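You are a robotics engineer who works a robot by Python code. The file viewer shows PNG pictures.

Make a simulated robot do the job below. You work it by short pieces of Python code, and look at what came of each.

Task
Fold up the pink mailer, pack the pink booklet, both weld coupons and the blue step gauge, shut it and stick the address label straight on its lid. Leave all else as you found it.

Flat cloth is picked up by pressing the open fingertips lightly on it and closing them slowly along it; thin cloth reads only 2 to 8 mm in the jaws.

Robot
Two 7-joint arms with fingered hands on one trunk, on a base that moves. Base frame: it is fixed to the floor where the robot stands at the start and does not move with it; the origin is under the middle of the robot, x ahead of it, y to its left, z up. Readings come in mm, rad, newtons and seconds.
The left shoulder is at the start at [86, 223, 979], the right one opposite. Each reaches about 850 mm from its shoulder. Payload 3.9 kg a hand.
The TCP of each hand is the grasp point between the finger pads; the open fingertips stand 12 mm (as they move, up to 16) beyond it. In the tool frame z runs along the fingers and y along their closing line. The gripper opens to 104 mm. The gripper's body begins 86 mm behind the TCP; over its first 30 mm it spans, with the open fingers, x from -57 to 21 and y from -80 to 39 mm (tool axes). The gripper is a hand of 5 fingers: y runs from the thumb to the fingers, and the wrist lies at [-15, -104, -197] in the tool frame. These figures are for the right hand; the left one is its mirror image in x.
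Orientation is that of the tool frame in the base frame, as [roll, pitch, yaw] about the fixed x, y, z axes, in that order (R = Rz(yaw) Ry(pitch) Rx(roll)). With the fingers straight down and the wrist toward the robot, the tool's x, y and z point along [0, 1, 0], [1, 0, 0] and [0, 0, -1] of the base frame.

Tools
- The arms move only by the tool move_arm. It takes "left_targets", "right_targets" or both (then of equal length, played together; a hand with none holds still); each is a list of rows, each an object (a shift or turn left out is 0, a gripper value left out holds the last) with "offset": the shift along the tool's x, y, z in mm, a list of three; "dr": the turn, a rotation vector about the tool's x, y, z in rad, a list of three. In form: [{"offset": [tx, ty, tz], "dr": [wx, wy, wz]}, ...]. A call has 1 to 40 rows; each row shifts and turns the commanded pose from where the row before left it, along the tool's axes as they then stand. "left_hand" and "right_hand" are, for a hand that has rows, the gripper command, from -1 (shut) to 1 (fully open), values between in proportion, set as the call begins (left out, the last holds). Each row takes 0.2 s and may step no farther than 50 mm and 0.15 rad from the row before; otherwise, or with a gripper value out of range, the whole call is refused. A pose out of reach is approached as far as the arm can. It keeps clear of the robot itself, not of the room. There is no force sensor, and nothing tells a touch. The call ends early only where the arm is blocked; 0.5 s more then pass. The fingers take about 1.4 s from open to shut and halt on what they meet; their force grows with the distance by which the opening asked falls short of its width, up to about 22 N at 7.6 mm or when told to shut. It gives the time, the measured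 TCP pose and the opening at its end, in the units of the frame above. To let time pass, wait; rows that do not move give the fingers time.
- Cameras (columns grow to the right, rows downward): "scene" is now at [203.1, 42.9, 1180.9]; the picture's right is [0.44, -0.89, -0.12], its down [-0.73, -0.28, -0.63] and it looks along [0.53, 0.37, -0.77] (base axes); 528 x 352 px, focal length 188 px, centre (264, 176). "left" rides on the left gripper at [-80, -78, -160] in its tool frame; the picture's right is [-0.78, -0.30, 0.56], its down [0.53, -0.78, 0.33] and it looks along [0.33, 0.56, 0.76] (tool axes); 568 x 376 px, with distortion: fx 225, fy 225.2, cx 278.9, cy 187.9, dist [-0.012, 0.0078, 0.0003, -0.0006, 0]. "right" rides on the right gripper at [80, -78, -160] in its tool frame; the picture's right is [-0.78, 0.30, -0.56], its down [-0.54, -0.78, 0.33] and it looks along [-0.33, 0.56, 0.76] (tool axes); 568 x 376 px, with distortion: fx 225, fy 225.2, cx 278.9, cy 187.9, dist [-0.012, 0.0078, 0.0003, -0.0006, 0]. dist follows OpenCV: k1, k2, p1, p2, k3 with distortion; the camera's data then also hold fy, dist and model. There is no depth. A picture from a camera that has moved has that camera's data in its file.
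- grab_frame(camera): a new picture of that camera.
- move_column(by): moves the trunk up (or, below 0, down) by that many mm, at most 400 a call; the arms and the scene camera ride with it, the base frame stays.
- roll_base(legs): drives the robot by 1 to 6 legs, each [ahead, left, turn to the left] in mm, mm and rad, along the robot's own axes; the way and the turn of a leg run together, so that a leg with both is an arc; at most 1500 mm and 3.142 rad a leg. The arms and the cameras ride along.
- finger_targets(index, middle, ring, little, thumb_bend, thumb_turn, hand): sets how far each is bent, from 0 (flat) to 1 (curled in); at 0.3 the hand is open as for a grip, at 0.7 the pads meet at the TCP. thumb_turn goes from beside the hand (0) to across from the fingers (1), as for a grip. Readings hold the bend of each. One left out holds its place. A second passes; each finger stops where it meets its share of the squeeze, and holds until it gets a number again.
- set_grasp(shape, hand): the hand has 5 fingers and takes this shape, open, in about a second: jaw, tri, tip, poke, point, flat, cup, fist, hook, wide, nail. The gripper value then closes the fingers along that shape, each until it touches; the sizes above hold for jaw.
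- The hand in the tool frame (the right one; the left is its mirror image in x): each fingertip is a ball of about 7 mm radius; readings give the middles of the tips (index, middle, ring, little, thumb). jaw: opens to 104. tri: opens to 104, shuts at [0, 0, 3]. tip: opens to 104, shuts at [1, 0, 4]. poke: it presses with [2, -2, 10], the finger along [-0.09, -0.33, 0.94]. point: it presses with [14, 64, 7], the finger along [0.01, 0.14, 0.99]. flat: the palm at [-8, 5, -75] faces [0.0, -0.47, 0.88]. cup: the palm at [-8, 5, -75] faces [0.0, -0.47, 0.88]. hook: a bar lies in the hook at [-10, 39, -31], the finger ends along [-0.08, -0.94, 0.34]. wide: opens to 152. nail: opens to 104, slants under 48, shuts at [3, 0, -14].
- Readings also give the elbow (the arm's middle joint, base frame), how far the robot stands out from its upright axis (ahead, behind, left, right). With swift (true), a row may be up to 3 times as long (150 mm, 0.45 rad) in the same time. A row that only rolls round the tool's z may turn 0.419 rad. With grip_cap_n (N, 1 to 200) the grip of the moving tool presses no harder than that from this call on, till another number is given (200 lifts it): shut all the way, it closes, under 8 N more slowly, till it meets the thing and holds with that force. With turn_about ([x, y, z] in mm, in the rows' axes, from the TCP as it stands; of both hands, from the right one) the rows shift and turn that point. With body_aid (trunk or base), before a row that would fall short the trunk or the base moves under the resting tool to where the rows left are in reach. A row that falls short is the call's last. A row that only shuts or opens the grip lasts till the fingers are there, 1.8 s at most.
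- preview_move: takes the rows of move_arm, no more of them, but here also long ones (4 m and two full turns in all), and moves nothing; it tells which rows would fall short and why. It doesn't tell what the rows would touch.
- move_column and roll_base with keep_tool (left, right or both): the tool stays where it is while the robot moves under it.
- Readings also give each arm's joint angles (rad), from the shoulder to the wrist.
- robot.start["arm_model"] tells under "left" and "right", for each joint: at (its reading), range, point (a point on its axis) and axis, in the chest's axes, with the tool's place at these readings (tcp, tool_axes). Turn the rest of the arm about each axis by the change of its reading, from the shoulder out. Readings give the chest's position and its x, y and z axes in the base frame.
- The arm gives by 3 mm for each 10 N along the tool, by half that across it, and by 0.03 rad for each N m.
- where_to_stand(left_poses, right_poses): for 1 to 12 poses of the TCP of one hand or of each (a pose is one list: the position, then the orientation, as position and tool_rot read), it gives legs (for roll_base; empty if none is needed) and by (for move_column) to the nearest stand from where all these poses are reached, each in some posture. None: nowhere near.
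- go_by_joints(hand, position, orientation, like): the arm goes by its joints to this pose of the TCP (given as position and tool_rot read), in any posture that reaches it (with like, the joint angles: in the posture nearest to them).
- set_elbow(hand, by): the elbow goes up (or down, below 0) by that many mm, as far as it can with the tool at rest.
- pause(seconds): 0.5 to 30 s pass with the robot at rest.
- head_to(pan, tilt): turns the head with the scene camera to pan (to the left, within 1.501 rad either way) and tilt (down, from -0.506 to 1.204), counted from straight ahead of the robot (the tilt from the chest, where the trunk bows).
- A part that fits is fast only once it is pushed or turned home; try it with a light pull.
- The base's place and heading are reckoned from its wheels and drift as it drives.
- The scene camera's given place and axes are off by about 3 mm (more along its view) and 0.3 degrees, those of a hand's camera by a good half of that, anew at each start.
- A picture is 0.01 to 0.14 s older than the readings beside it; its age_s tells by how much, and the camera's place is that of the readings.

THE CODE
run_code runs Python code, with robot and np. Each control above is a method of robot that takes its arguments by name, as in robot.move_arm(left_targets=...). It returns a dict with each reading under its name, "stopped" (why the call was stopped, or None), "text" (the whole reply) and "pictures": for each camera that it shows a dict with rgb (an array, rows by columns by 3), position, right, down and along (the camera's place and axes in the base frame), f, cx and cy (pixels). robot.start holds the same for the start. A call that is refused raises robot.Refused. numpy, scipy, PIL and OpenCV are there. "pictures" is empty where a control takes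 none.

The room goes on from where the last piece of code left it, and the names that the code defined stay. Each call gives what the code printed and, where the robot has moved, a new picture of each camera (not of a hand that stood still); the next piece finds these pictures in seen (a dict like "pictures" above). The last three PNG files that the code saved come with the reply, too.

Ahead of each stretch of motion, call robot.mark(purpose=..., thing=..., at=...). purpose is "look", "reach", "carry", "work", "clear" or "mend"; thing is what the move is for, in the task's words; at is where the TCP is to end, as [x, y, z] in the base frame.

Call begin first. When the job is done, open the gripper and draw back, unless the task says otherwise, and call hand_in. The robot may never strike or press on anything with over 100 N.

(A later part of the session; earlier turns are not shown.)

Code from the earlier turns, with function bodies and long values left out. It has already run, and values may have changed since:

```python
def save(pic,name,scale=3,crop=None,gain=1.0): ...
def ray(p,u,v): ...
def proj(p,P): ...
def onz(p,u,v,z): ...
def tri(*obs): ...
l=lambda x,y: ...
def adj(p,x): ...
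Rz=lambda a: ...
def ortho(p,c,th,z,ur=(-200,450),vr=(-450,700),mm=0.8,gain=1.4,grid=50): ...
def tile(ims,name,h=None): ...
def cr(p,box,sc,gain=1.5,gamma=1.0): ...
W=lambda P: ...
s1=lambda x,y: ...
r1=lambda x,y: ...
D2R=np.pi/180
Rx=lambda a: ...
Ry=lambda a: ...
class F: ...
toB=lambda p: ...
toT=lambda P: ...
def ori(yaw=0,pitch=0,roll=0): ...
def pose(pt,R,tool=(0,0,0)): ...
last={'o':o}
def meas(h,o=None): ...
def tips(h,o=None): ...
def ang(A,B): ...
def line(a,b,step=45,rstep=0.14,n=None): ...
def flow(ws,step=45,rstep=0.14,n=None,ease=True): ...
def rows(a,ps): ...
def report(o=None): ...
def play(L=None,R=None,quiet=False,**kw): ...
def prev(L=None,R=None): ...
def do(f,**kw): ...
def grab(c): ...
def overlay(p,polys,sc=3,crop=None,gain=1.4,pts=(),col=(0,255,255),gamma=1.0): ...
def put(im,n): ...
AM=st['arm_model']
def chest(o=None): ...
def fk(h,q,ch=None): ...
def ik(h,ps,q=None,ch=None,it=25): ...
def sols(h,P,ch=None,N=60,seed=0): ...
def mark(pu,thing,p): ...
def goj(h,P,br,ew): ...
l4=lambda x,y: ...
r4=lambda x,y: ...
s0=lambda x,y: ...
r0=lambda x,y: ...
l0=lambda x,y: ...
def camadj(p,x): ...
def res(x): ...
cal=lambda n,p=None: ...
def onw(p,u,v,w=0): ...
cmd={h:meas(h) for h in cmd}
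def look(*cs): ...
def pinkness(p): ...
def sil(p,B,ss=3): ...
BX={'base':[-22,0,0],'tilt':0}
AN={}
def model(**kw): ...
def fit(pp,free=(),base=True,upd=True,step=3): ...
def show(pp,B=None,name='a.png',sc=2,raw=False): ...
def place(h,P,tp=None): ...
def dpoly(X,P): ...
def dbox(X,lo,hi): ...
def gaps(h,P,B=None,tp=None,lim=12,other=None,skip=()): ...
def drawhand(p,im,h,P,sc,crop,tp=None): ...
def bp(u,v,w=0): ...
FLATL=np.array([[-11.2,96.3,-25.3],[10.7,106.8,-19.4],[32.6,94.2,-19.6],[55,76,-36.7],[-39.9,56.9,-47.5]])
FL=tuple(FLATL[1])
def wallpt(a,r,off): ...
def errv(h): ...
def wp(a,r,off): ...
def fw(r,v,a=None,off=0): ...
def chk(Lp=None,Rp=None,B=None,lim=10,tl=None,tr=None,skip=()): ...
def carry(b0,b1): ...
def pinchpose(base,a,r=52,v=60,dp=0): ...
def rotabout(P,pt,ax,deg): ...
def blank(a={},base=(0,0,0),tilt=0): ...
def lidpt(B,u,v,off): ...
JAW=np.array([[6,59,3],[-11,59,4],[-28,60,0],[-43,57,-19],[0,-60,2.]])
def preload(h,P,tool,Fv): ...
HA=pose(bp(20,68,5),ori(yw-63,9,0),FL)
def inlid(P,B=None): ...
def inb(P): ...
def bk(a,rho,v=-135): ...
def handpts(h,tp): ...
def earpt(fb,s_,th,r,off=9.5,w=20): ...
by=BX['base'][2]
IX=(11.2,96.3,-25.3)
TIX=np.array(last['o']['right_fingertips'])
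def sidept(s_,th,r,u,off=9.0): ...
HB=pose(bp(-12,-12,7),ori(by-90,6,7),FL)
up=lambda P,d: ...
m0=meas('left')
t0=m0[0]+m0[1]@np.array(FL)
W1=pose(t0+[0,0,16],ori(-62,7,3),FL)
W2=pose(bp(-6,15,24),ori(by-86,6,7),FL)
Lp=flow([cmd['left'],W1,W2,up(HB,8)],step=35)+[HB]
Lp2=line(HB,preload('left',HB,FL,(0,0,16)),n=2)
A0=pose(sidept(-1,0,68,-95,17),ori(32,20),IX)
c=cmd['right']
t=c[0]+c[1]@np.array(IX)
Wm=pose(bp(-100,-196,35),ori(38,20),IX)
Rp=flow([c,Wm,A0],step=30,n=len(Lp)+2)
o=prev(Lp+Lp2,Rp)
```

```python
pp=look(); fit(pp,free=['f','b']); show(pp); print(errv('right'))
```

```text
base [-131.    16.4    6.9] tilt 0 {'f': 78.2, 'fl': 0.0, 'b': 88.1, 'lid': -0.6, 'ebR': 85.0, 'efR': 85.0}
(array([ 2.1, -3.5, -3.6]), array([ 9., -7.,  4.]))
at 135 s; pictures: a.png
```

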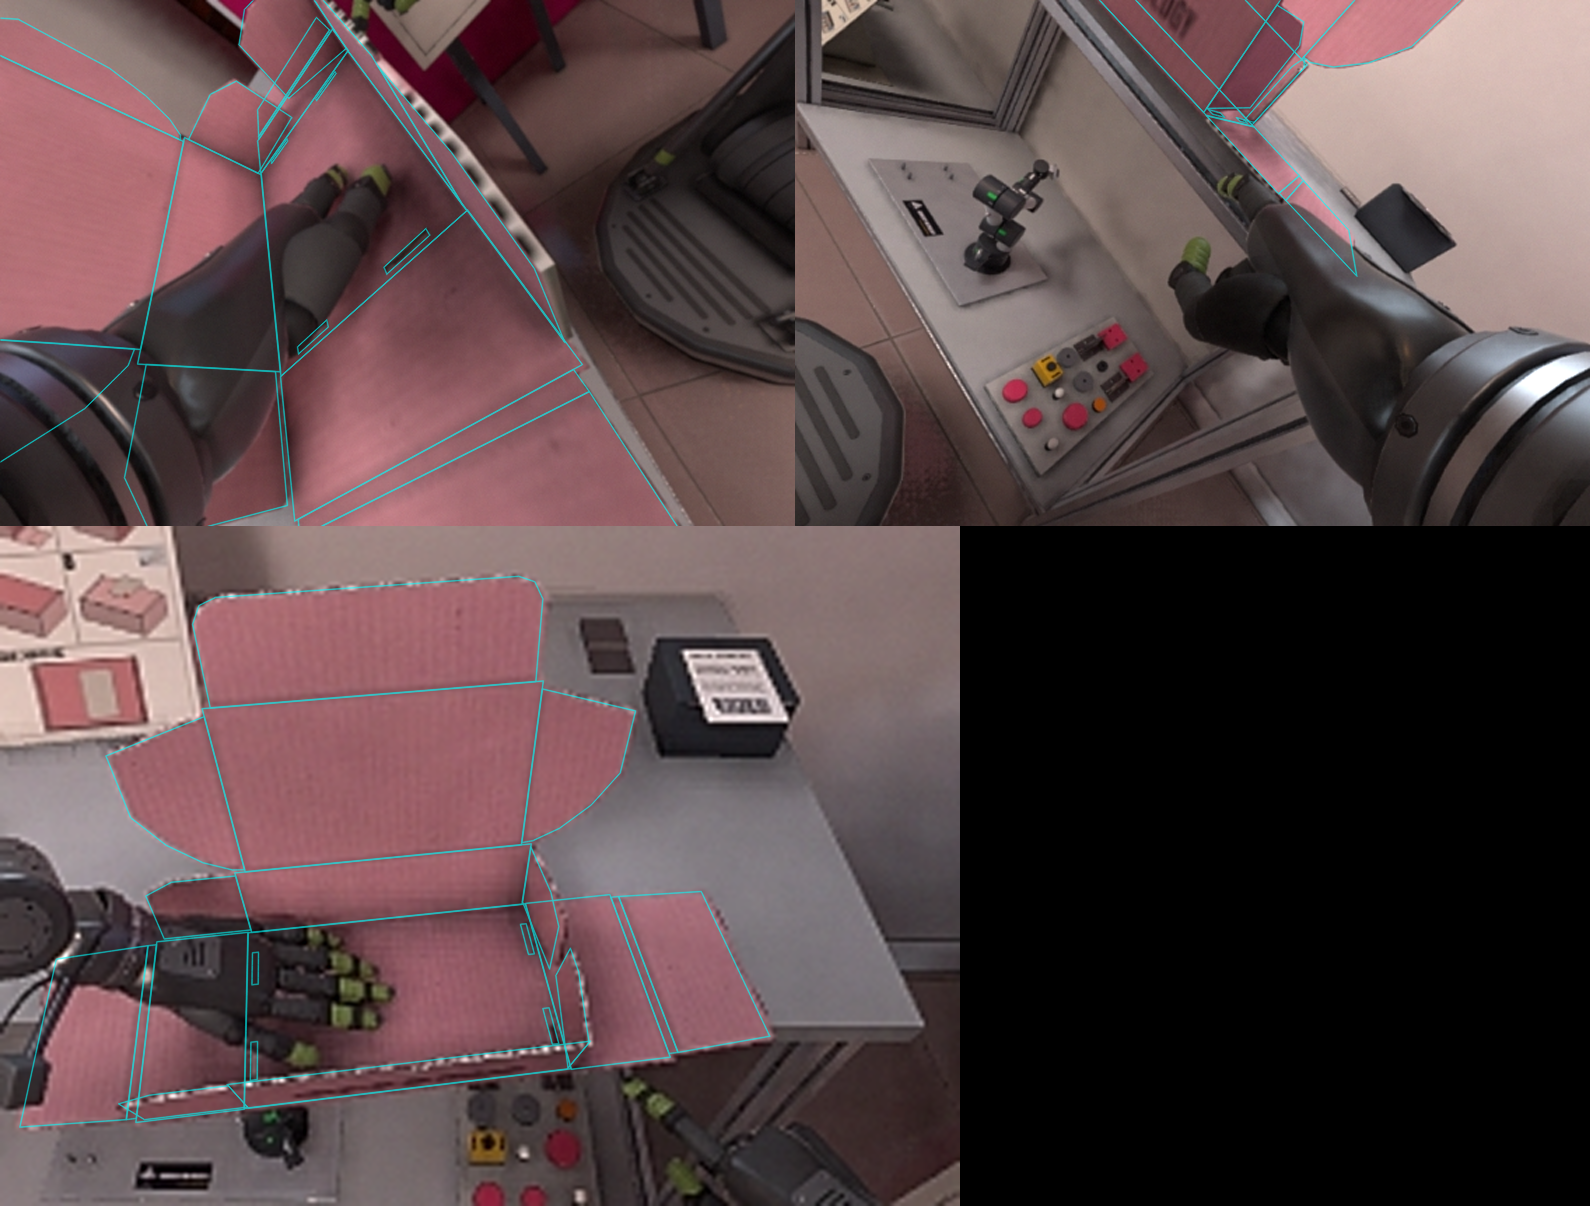

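```python
print(inb(tips('left')).round(0))
e=np.array([0,2.5,3.])
ws=[cmd['right'],pose(sidept(-1,0,68,-63,17)+e,ori(32,20),IX)]
Bs=[]
ths=[0,7,15,24,33,43,53,63,72,80,86,88]
Rp=line(ws[0],ws[1],n=2)
Bs=[model()]*2
for th in ths:
    k=th/88
    Rp.append(pose(sidept(-1,th,68-3*k,-62)+e,ori(32+30*k,20-12*k),IX));Bs.append(model(oR=th))
chk(None,Rp,Bs,4,tr=TIX)
o=prev(None,Rp)
if 'short' not in o['text']:
    mark('work','pink mailer: right side wall',Rp[-1])
    play(None,Rp);print(inb(tips('right')).round(1)[0]);AN.update(oR=88,ebR=89,efR=89)
    pp=look();fit(pp,free=['oR','iR','f']);show(pp)
```

```text
[[-25.  22.   5.]
 [ -1.  10.   4.]
 [ 21.  21.   4.]
 [ 43.  45.  14.]
 [-52.  71.  13.]]
1 ['R:oR-i2 -3', 'R:sR-i2 -1', 'R:iR-i2 3']
2 ['R:oR-i2 -6', 'R:sR-i2 -4', 'R:iR-i2 1']
3 ['R:oR-i2 -7', 'R:sR-i2 -5', 'R:iR-i2 -1']
4 ['R:oR-i2 -7', 'R:sR-i2 -6', 'R:iR-i2 -3']
5 ['R:oR-i2 -5', 'R:sR-i2 -7', 'R:iR-i2 -5']
6 ['R:oR-i3 -3', 'R:sR-i2 -5', 'R:iR-i2 -5']
7 ['R:oR-i3 -2', 'R:sR-i2 -3', 'R:iR-i2 -3']
8 ['R:oR-i3 -1', 'R:sR-i3 -0', 'R:iR-i2 0']
9 ['R:oR-i3 -1', 'R:sR-i3 2', 'R:iR-i2 4']
10 ['R:oR-i3 -1', 'R:sR-i3 3']
11 ['R:oR-i3 -1']
12 ['R:oR-i3 -1']
13 ['R:efR-i3 2', 'R:oR-i3 -1']
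every row is in reach
right fingertips at the last pose, as now bent (base frame): [[375.0, -32.0, 947.0], [384.0, -141.0, 964.0], [399.0, -146.0, 970.0], [411.0, -148.0, 974.0], [362.0, -96.0, 940.0]]
left tcp [-147.8  134.6  -25.1] err [ -1.3 -11.6  16. ] rot err 0.093 w 96.1 elbow [-335.6  497.6  228.7] q [1.072, 1.026, -1.468, 2.011, 1.55, -0.7, -0.747]
right tcp [-210.3 -206.5   24.9] err [-0.2 -1.4 -3.3] rot err 0.007 w 48.5 elbow [-447.3 -543.   307.2] q [1.529, 1.456, -1.96, 2.32, 1.504, -0.48, -0.349]
t 138.3 stopped None ["right joints allow a turn about the tool's z of: [0.0, -3.491]"]
[ -65.3 -129.6   60.6]
base [-130.6   17.2    7. ] tilt 0 {'f': 77.6, 'fl': 0.0, 'b': 88.1, 'lid': -0.6, 'ebR': 89.0, 'efR': 89.0, 'oR': 89.8, 'iR': 1.3}
at 138 s; pictures: scene, right, left, a.png
```

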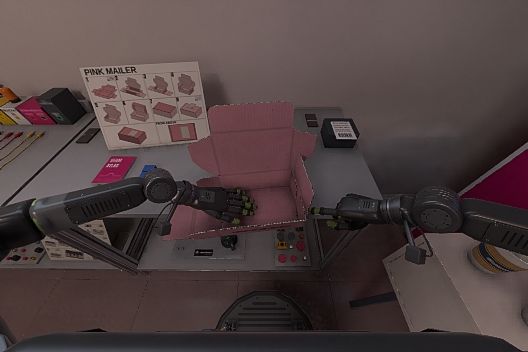

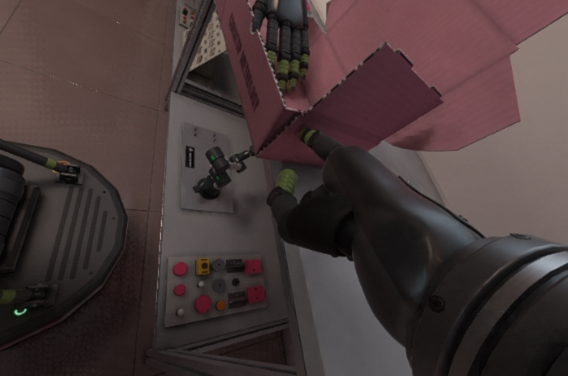

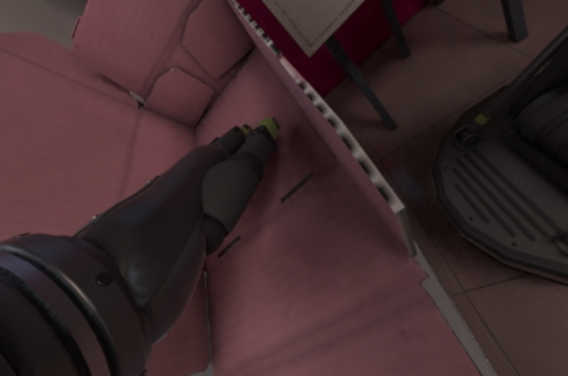

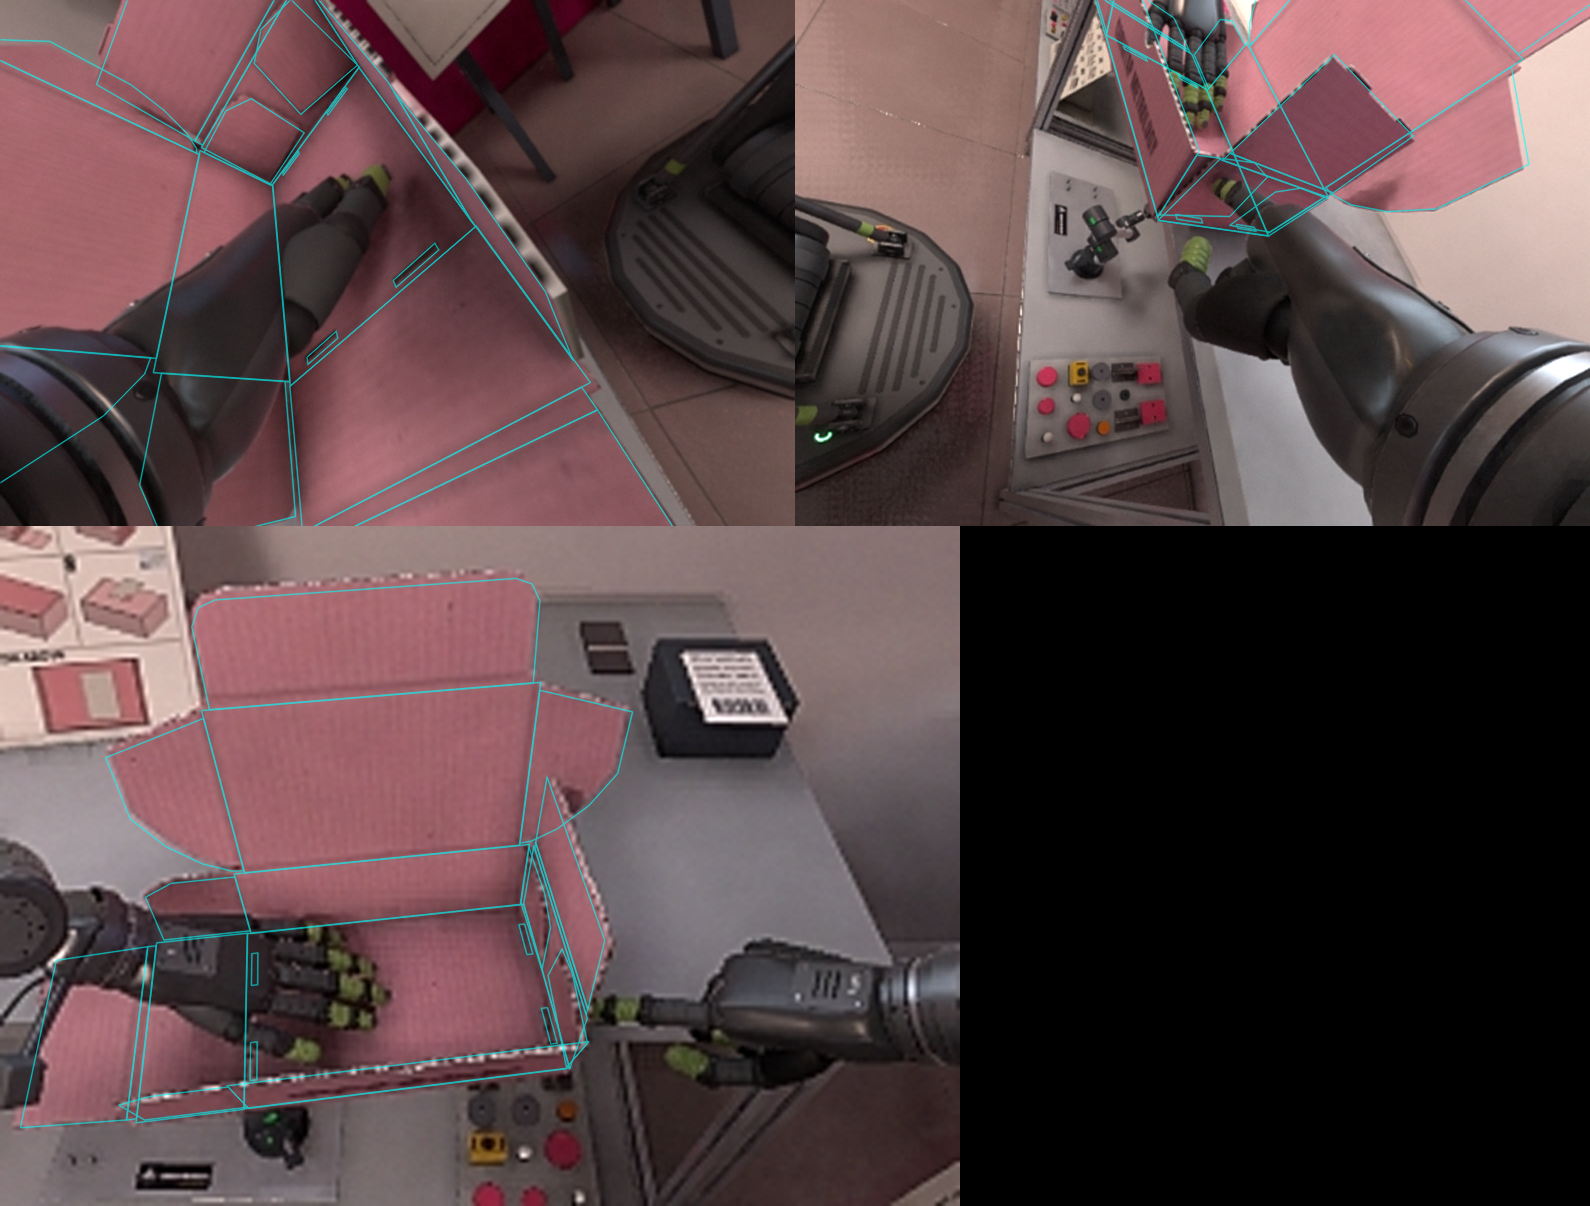

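```python
print(inb(tips('left')).round(1),last['o']['left_bend'])
def jawtips(d,h='right'):
    k=(d-15)/(119-15);J0=np.array([[6,7,4],[-11,7,4],[-27,8,0],[-42,10,-12],[0,-8,3.]]);T=J0+(JAW-J0)*k
    return T*([1,1,1] if h=='right' else [-1,1,1])
gval=lambda d:(d-15)/52-1
def jpose(s_,P,d,pit,u=-12,dy=0):
    # fingertip centre P=(s,w) in the side's plane, tip distance d
    return pose(bp(u,s_*(120-P[0]),P[1]),ori(BX['base'][2]-s_*(90-dy),pit),(0,d/2,4))
def innerP(phi,r=50,off=8.5):
    a=phi*D2R;H=np.array([0,76.])+7*np.array([np.sin(a/2),np.cos(a/2)])
    return H+r*np.array([np.sin(a),np.cos(a)])+off*np.array([-np.cos(a),np.sin(a)])
def outerP(th,r=133,off=8.5):
    a=th*D2R;return np.array([-r*np.cos(a)-off*np.sin(a),r*np.sin(a)-off*np.cos(a)])
for ph in(0,30,60,90,112,135,157,180): print(ph,innerP(ph).round(1))
c=cmd['right'];A1=(c[0]+np.array([-40,-55,8.]),c[1])
PRE=jpose(-1,(-128,88),73,25)
Wm=jpose(-1,(-135,80),73,18,u=-90,dy=15)
Rp=flow([A1,Wm,PRE]);
B2=[jpose(-1,outerP(t),73,25) for t in(52,62,72,82,90)]+[jpose(-1,innerP(p),73,25) for p in(20,40,60,75,90)]
chk(None,Rp,model(oR=50),12,tr=jawtips(73))
chk(None,B2,[model(oR=t,iR=0) for t in(52,62,72,82,90)]+[model(oR=90,iR=p) for p in(20,40,60,75,90)],4,tr=jawtips(73))
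o=prev(None,line(c,A1,n=2)+Rp+B2)
for q,e,p in ik('right',line(c,A1,n=2)+Rp+B2): print(q.round(2),round(e,1),p[3].round(0))
```

```text
[[-24.2  26.6   5.3]
 [ -3.5  14.6   5.1]
 [ 20.5  22.4  11.3]
 [ 41.9  44.1  23.8]
 [-53.   70.6  22. ]] [0.01, 0.0, 0.0, 0.01, 0.71, 0.0]
0 [ -8.5 133. ]
30 [ 19.5 130.3]
60 [ 42.6 114.4]
90 [54.9 89.4]
112 [55.3 69.1]
135 [47.8 49.3]
157 [34.2 34.7]
180 [15.5 26. ]
0 ['R:iR-i2 -8']
1 ['R:iR-i2 -6']
2 ['R:iR-m2 -7']
3 ['R:iR-m2 -6']
4 ['R:iR-m2 -2']
5 ['R:iR-m3 2']
6 ['R:iR-m3 2']
7 ['R:iR-m3 2']
8 ['R:iR-m3 1']
9 ['R:iR-m3 1']
every row is in reach
right fingertips at the last pose, as now bent (base frame): [[368.0, 82.0, 1018.0], [429.0, -5.0, 1007.0], [446.0, -2.0, 1011.0], [457.0, 2.0, 1015.0], [383.0, 24.0, 996.0]]
[ 1.4  1.6 -1.9  2.4  1.6 -0.5 -0.5] 0.0 [-488. -552.  308.]
[ 1.4  1.7 -1.8  2.4  1.8 -0.6 -0.7] 0.0 [-529. -551.  318.]
[ 1.3  1.7 -1.7  2.3  2.  -0.6 -0.9] 0.0 [-530. -551.  320.]
[ 1.4  1.7 -1.7  2.2  2.2 -0.7 -1.2] 0.0 [-520. -552.  318.]
[ 1.3  1.6 -1.6  2.1  2.4 -0.8 -1.3] 0.0 [-498. -552.  314.]
[ 1.3  1.5 -1.6  1.9  2.5 -1.  -1.5] 0.0 [-470. -550.  306.]
[ 1.2  1.4 -1.5  1.8  2.5 -1.1 -1.5] 0.0 [-432. -543.  291.]
[ 1.2  1.2 -1.3  1.6  2.5 -1.2 -1.6] 0.0 [-386. -527.  268.]
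[ 1.1  1.1 -1.2  1.5  2.5 -1.4 -1.6] 0.0 [-363. -513.  248.]
[ 1.1  1.1 -1.1  1.6  2.4 -1.3 -1.5] 0.0 [-359. -508.  239.]
[ 1.   1.1 -1.   1.6  2.4 -1.3 -1.4] 0.0 [-356. -504.  232.]
[ 1.   1.  -1.   1.7  2.3 -1.3 -1.3] 0.0 [-350. -499.  224.]
[ 1.   1.  -0.9  1.7  2.2 -1.2 -1.2] 0.0 [-343. -491.  215.]
[ 0.9  1.  -0.9  1.8  2.2 -1.2 -1.1] 0.0 [-337. -484.  205.]
[ 0.9  0.9 -0.9  1.8  2.1 -1.2 -1.1] 0.0 [-330. -475.  196.]
[ 0.9  0.9 -0.8  1.8  2.1 -1.2 -1.1] 0.0 [-325. -465.  185.]
[ 0.9  0.8 -0.8  1.8  2.  -1.2 -1. ] 0.0 [-322. -456.  173.]
[ 0.8  0.8 -0.8  1.8  2.  -1.2 -1. ] 0.0 [-323. -450.  163.]
[ 0.8  0.8 -0.8  1.8  2.  -1.2 -1. ] 0.0 [-325. -445.  153.]
at 139 s; pictures: scene
```

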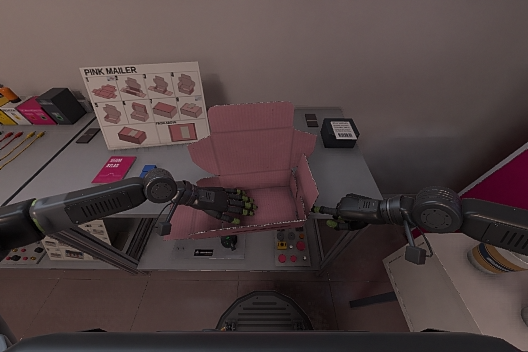

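```python
print(errv('left'));pp=look();fit(pp,free=['tilt','b','f','oR']);show(pp);print(gaps('left',meas('left'),model(),None,15))
print(last['o']['chest position'],last['o']['robot x, y, heading'] if 'robot x, y, heading' in last['o'] else '')
```

```text
(array([ -1.3, -11.6,  16. ]), array([-90., -21.,  -3.]))
base [-130.9   19.2    7. ] tilt 0.1 {'f': 77.6, 'fl': 0.0, 'b': 86.8, 'lid': -0.6, 'ebR': 89.0, 'efR': 89.0, 'oR': 89.6, 'iR': 1.3}
['floor-m3 -2', 'table-m3 0']
[-7.8, -49.5, 1202.0] [17.9, -36.9, 0.363]
at 139 s; pictures: a.png
```

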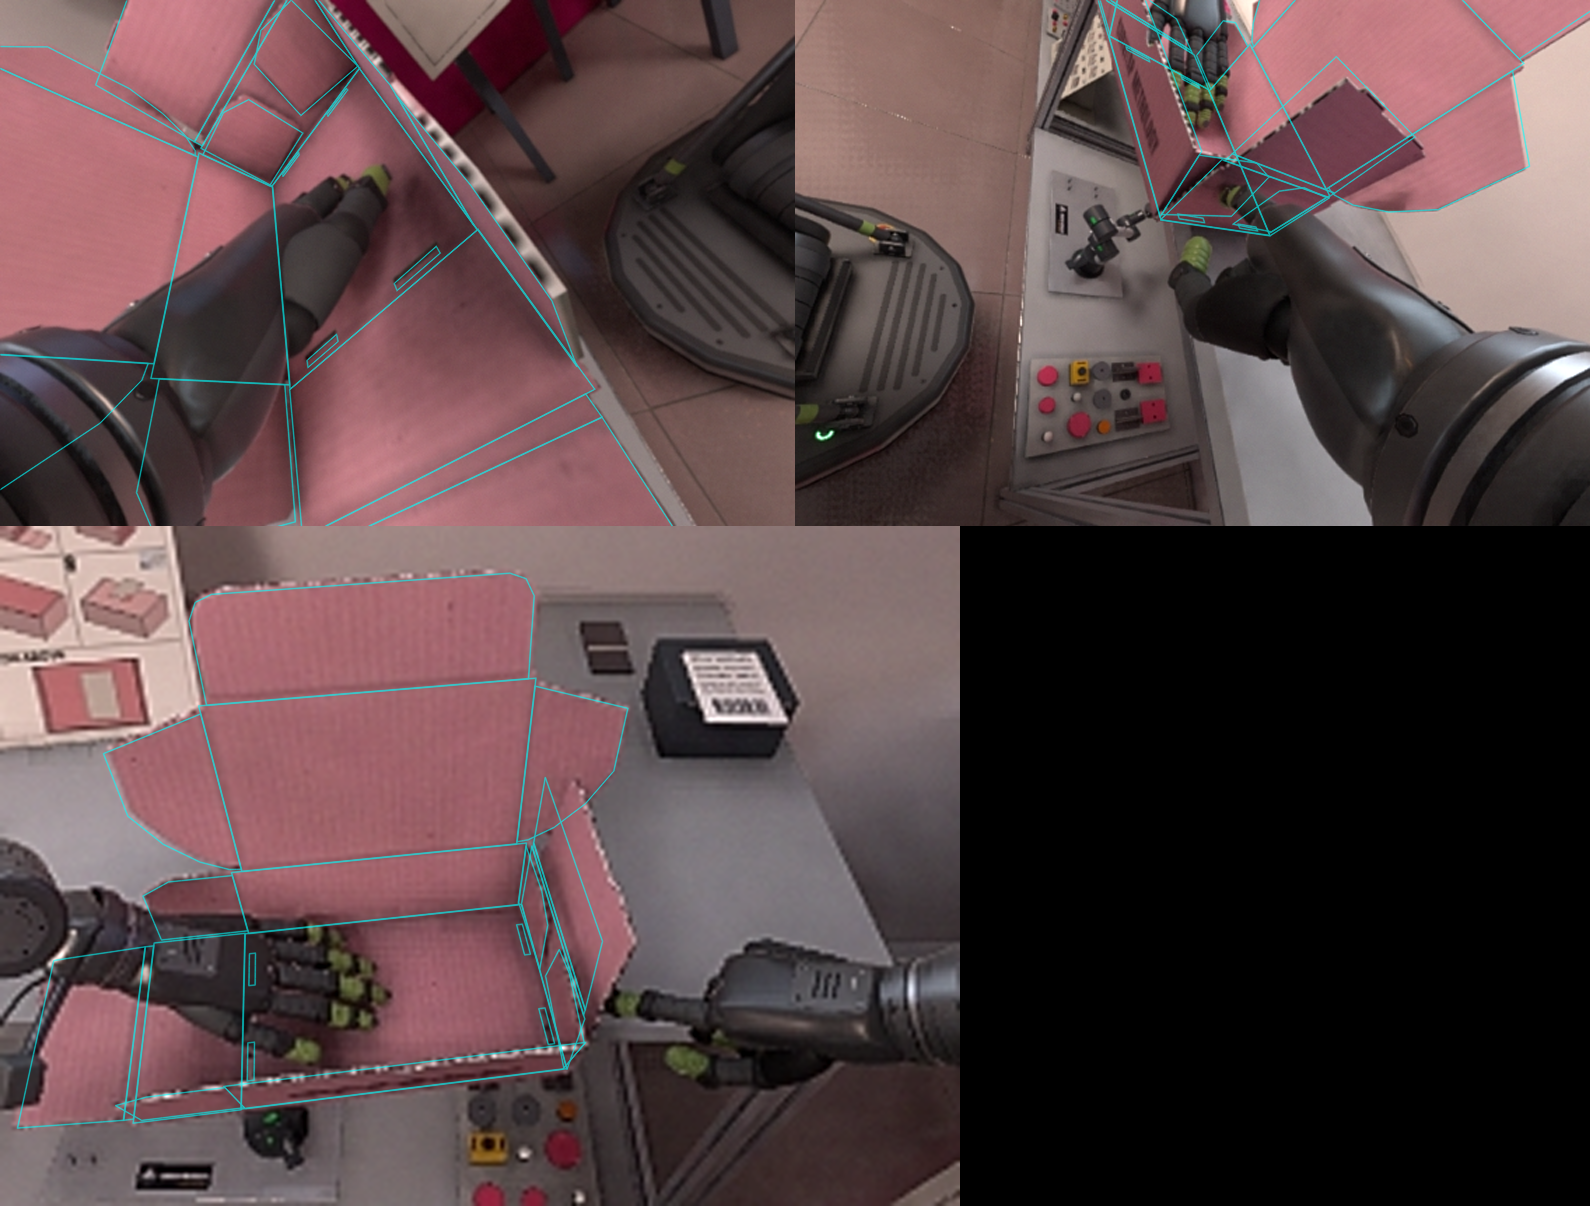

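```python
PRE=jpose(-1,(-130,86),73,30)
Wm=jpose(-1,(-138,80),73,20,u=-90,dy=15)
c=cmd['right'];Rp=flow([A1,Wm,PRE])
o=prev(None,line(c,A1,n=2)+Rp)
if 'short' not in o['text']:
    mark('reach','pink mailer: right inner panel',PRE)
    play(None,line(c,A1,n=2),quiet=True);print(last['o']['right_bend'])
    do('set_grasp',shape='jaw',hand='right')
    play(None,Rp,right_hand=gval(73));print(last['o']['right_fingertips'],last['o']['right_bend']);print(inb(tips('right')).round(1))
    AN.update(oR=52,iR=0,ebR=85,efR=85);pp=look();fit(pp,free=['oR','b']);show(pp)
```

```text
every row is in reach
right fingertips at the last pose, as now bent (base frame): [[456.0, -83.0, 1018.0], [517.0, -169.0, 998.0], [534.0, -166.0, 1001.0], [545.0, -162.0, 1005.0], [470.0, -139.0, 991.0]]
[0.0, 1.0, 1.0, 1.0, 0.99, 0.87]
left tcp [-147.5  134.7  -25.2] err [ -0.9 -11.6  15.9] rot err 0.094 w 0.1 elbow [-335.3  494.8  229.8] q [1.065, 1.023, -1.471, 2.005, 1.548, -0.695, -0.757]
right tcp [-108.9 -262.8   70.2] err [-0.7  1.  -1. ] rot err 0.012 w 57.1 elbow [-344.9 -508.3  294.3] q [1.428, 1.131, -1.773, 1.407, 2.801, -1.3, -1.855]
t 142.5 stopped None ["right joints allow a turn about the tool's z of: [1.222, -1.745]"]
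[[5.6, 35.4, 4.1], [-11.3, 35.8, 4.6], [-27.0, 36.1, -0.7], [-43.9, 39.8, -13.0], [-0.4, -37.4, 3.5]] [0.48, 0.48, 0.48, 0.48, 0.48, 1.0]
[[ -18.4 -250.    84.7]
 [  -1.5 -249.3   84.5]
 [  14.2 -251.6   89.3]
 [  31.  -254.6  101.8]
 [ -11.9 -313.    48.2]]
base [-130.5   19.4    6.8] tilt 0.1 {'f': 77.6, 'fl': 0.0, 'b': 86.2, 'lid': -0.6, 'ebR': 85.0, 'efR': 85.0, 'oR': 53.6, 'iR': 0.0}
at 143 s; pictures: scene, right, left, a.png
```

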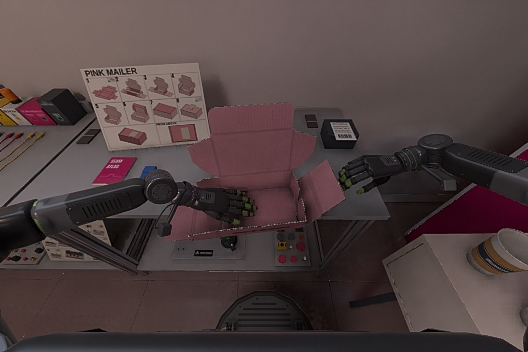

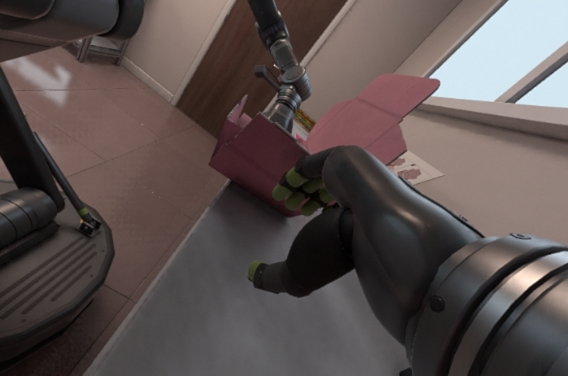

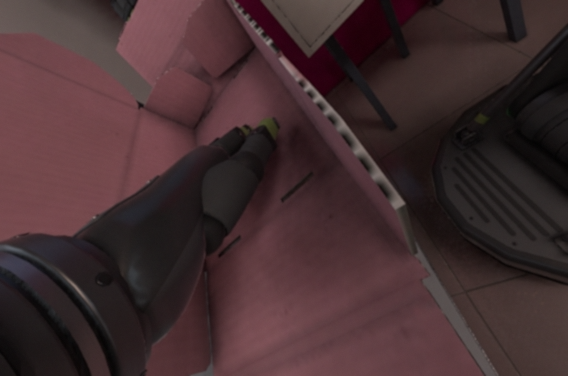

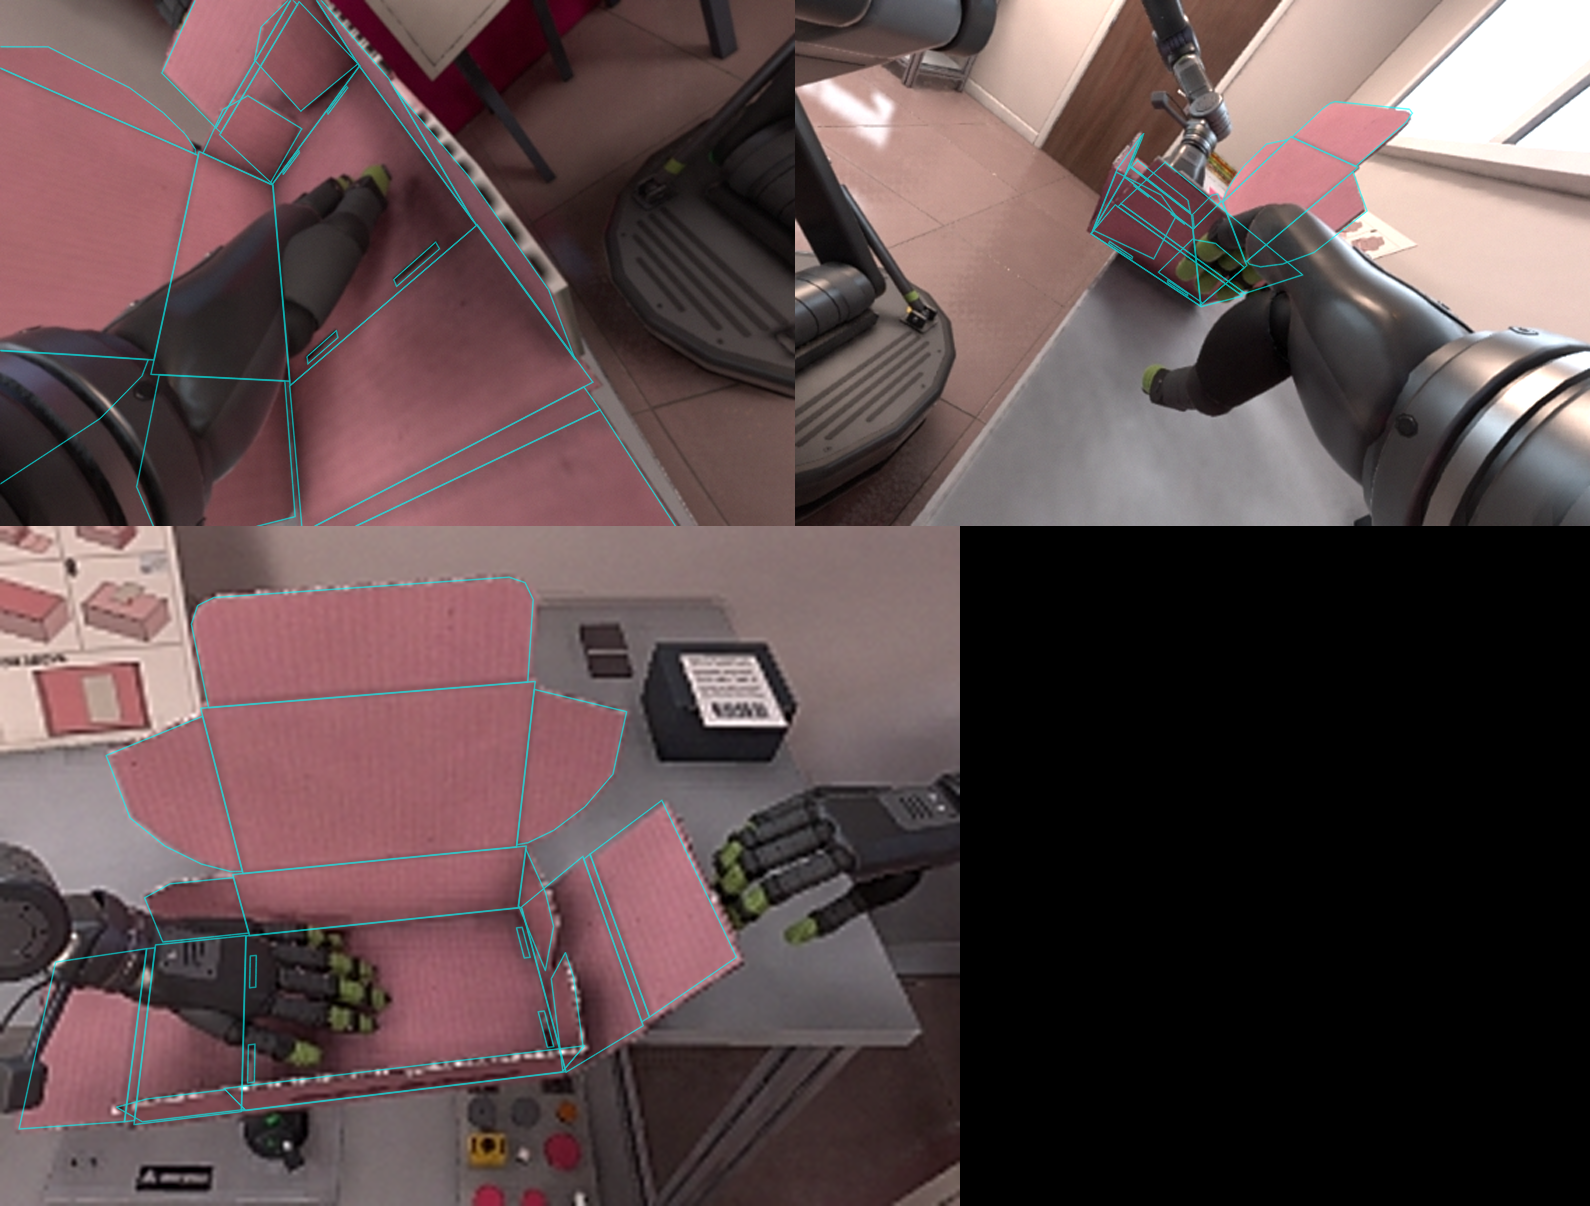

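```python
UJ=-10
B2=[jpose(-1,outerP(t,130),73,p,UJ) for t,p in((48,30),(58,30),(68,29),(78,28),(87,27))]+[jpose(-1,innerP(f,49),73,26,UJ) for f in(10,24,37,50)]
o=prev(None,B2)
if 'short' not in o['text']:
    mark('work','pink mailer: right inner panel',B2[-1])
    play(None,B2);print(last['o']['right_bend']);print(inb(tips('right')).round(1))
    AN.update(oR=92,iR=42,ebR=91,efR=91);pp=look();fit(pp,free=['oR','iR']);show(pp)
```

```text
every row is in reach
right fingertips at the last pose, as now bent (base frame): [[396.0, 30.0, 1001.0], [411.0, 38.0, 1001.0], [425.0, 44.0, 1005.0], [441.0, 49.0, 1018.0], [432.0, -25.0, 970.0]]
left tcp [-147.6  134.9  -25.5] err [ -1.  -11.3  15.6] rot err 0.093 w 96.3 elbow [-334.5  497.5  228. ] q [1.068, 1.026, -1.47, 2.011, 1.548, -0.698, -0.752]
right tcp [-128.  -101.9  106.5] err [-1.6 -1.4 -1.4] rot err 0.010 w 57.9 elbow [-308.2 -484.3  282. ] q [1.415, 0.995, -1.599, 1.805, 2.525, -0.885, -1.374]
t 144.8 stopped None ["right joints allow a turn about the tool's z of: [0.698, -2.443]"]
[0.49, 0.47, 0.48, 0.48, 0.48, 1.0]
[[ -18.4  -88.2  117.9]
 [  -1.3  -85.4  119.3]
 [  15.1  -88.6  123.3]
 [  32.   -90.7  136. ]
 [ -11.3 -152.6   86.7]]
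base [-130.3   19.7    6.8] tilt 0.1 {'f': 77.6, 'fl': 0.0, 'b': 86.2, 'lid': -0.6, 'ebR': 91.0, 'efR': 91.0, 'oR': 94.9, 'iR': 44.9}
at 145 s; pictures: scene, right, left, a.png
```

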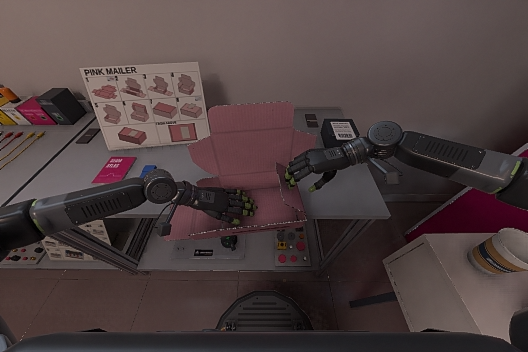

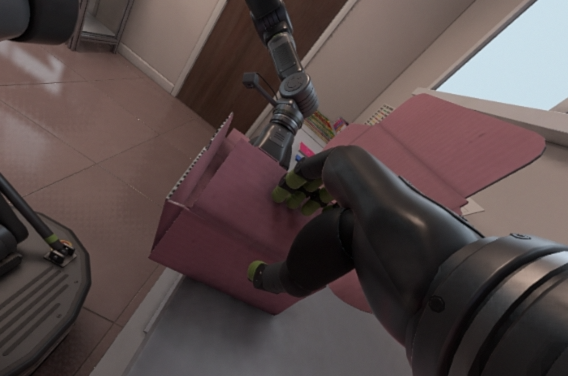

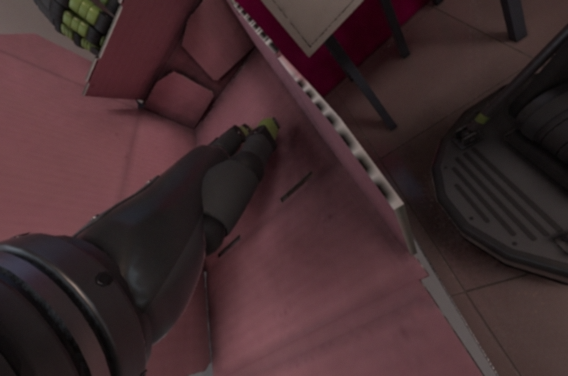

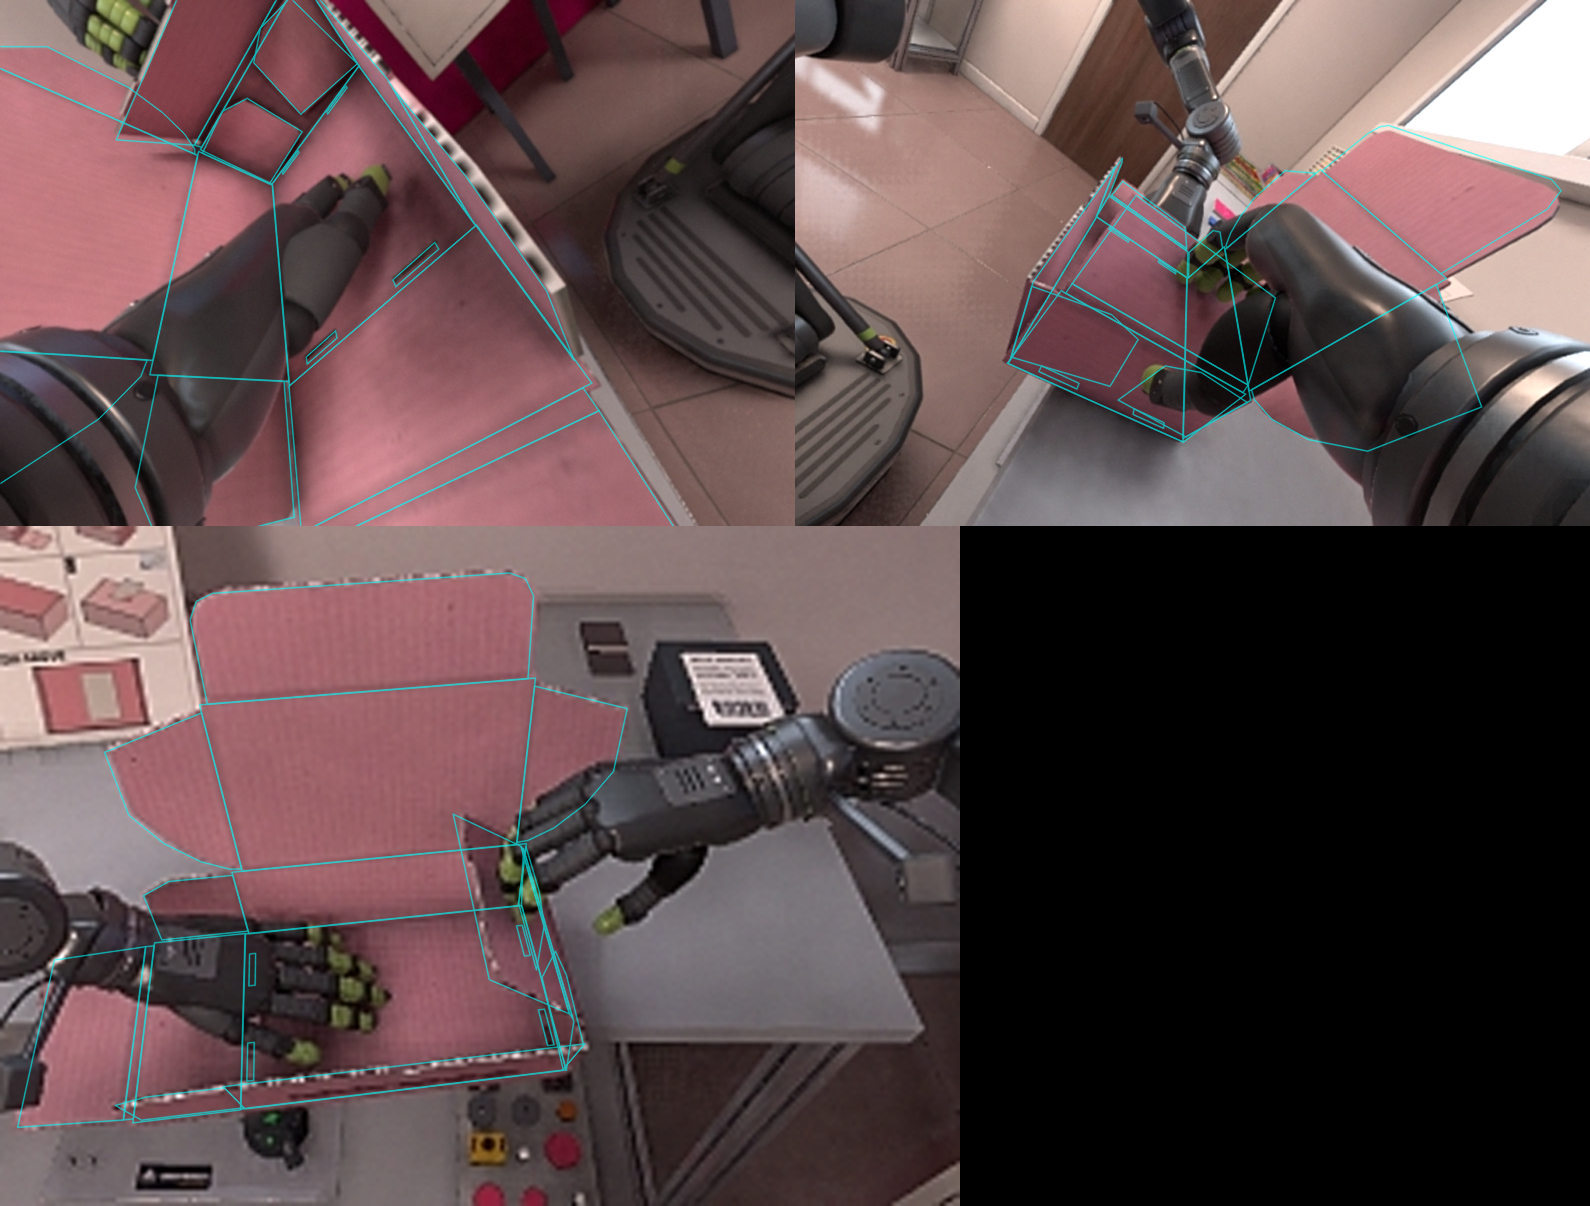

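```python
seq=[(innerP(64,49),26),(innerP(78,49),26),((55,87),26),((56.5,74),25),((58,61),23),((59.5,48),20)]
B3=[jpose(-1,P,73,p,UJ) for P,p in seq]
chk(None,B3,[model(oR=90,iR=f) for f in(64,78,92,105,118,130)],4,tr=last['o']['right_fingertips'])
o=prev(None,B3)
if 'short' not in o['text']:
    mark('work','pink mailer: right inner panel',B3[-1])
    play(None,B3);print(last['o']['right_bend']);print(inb(tips('right')).round(1))
    AN.update(oR=90,iR=130,f=83);pp=look();fit(pp,free=['oR','iR','f']);show(pp)
```

```text
0 ['R:iR-m3 1']
1 ['R:iR-i3 1']
2 ['R:iR-i3 -0']
3 ['R:oR-t2 3', 'R:iR-i3 -2']
4 ['R:oR-t2 3', 'R:iR-i3 -1']
5 ['R:oR-t2 3', 'R:iR-i3 1']
every row is in reach
right fingertips at the last pose, as now bent (base frame): [[385.0, 51.0, 928.0], [399.0, 61.0, 929.0], [414.0, 67.0, 933.0], [429.0, 73.0, 946.0], [422.0, -5.0, 905.0]]
left tcp [-147.5  134.3  -27.1] err [ -1. -12.  14.] rot err 0.092 w 96.3 elbow [-335.2  495.   222.8] q [1.072, 1.025, -1.47, 2.012, 1.543, -0.7, -0.744]
right tcp [-129.2  -75.3   43.4] err [-0.4  1.7  4.2] rot err 0.022 w 61.1 elbow [-283.4 -461.6  270.5] q [1.384, 0.888, -1.7, 1.784, 2.395, -0.757, -1.351]
t 146.5 stopped None ["right joints allow a turn about the tool's z of: [0.698, -2.443]"]
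[0.46, 0.45, 0.48, 0.49, 0.47, 1.0]
[[ -17.3  -57.3   53.3]
 [   0.2  -54.9   54.4]
 [  16.4  -60.8   57.3]
 [  31.9  -63.6   68.3]
 [  -9.7 -129.5   27. ]]
base [-131.1   19.2    7. ] tilt 0.1 {'f': 78.8, 'fl': 0.0, 'b': 86.2, 'lid': -0.6, 'ebR': 91.0, 'efR': 91.0, 'oR': 93.6, 'iR': 131.8}
at 147 s; pictures: scene, right, a.png
```

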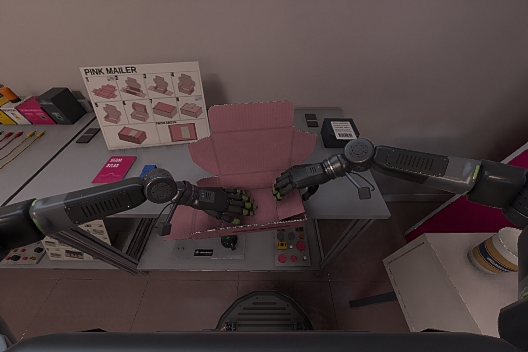

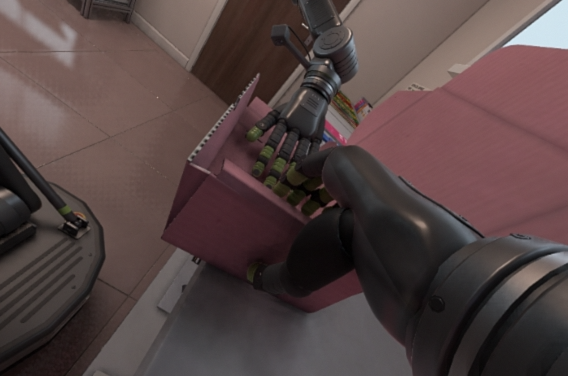

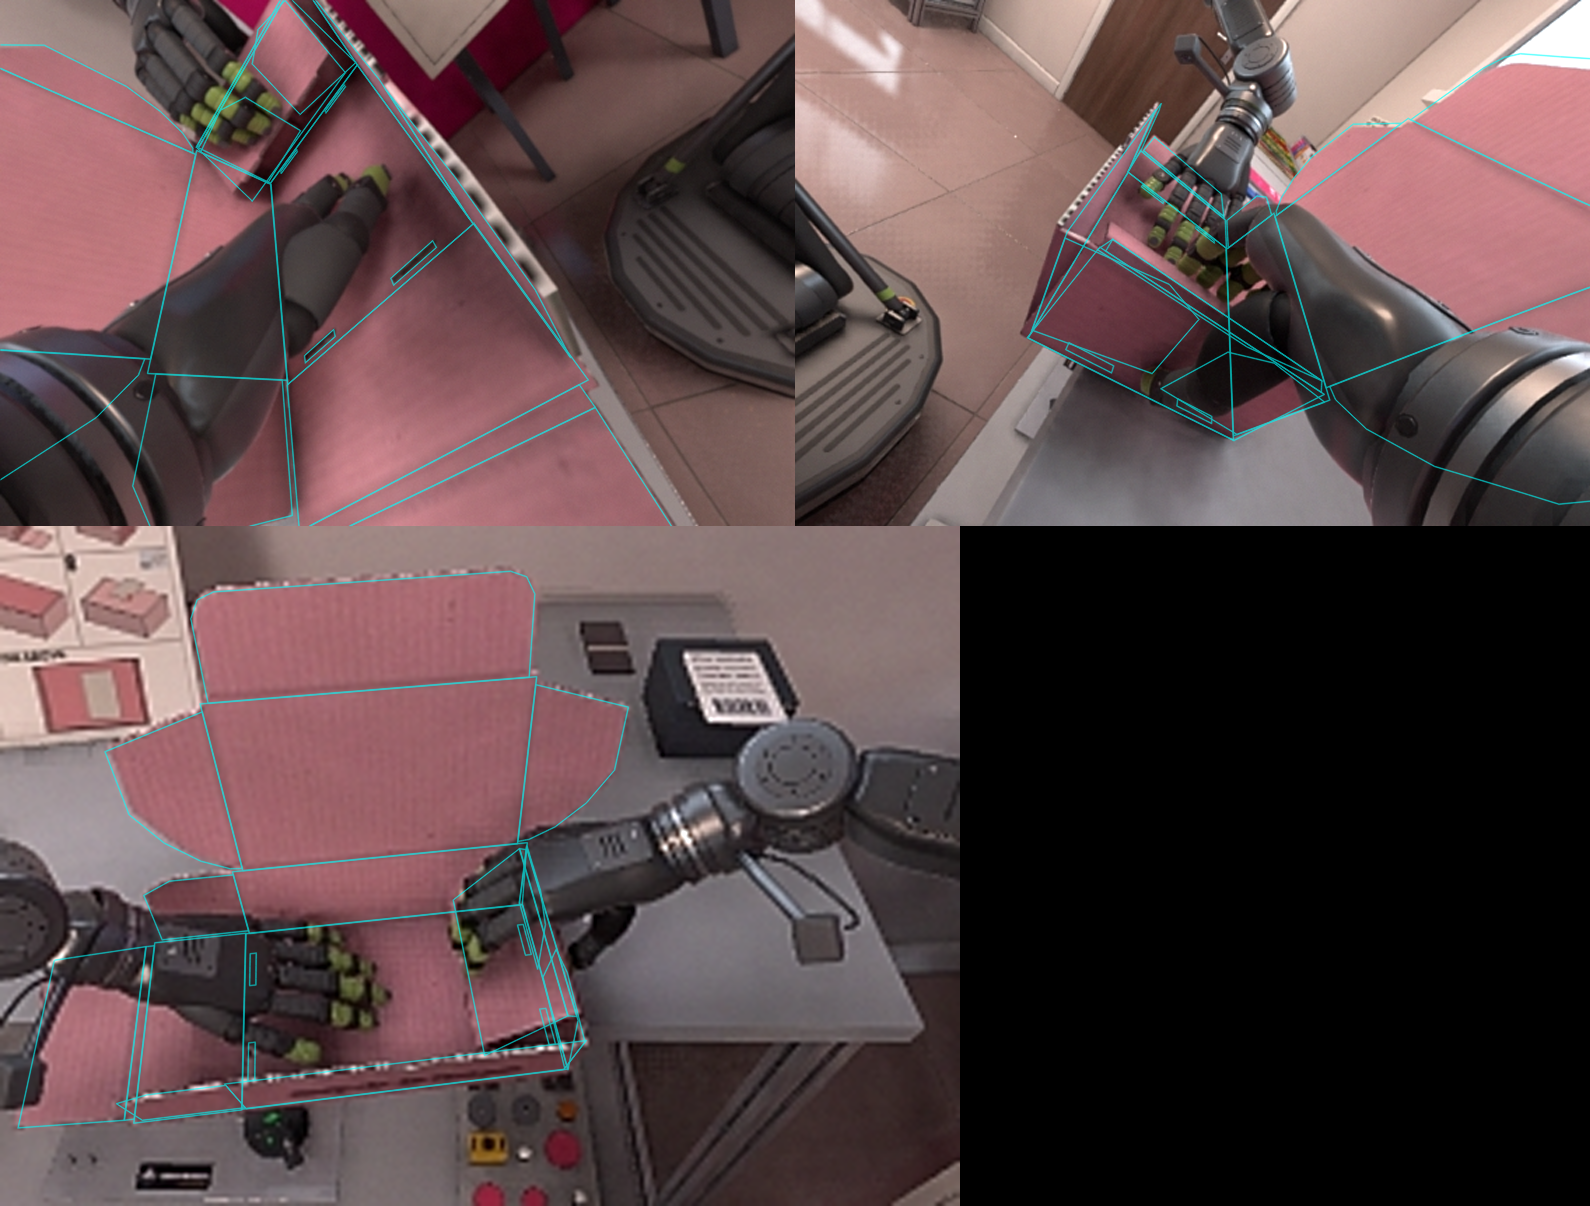

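```python
a=cr(pp['right'],(150,100,330,300),5,2.4,0.8);b=cr(pp['left'],(130,0,290,178),5.62,2.2,0.8);c_=cr(pp['scene'],(260,165,320,232),12,2.0,0.8)
h=min(a.shape[0],b.shape[0]);put(np.hstack([a[:h],b[:h]]),'a.png');put(c_,'b.png')
```

```text
at 147 s; pictures: a.png, b.png
```

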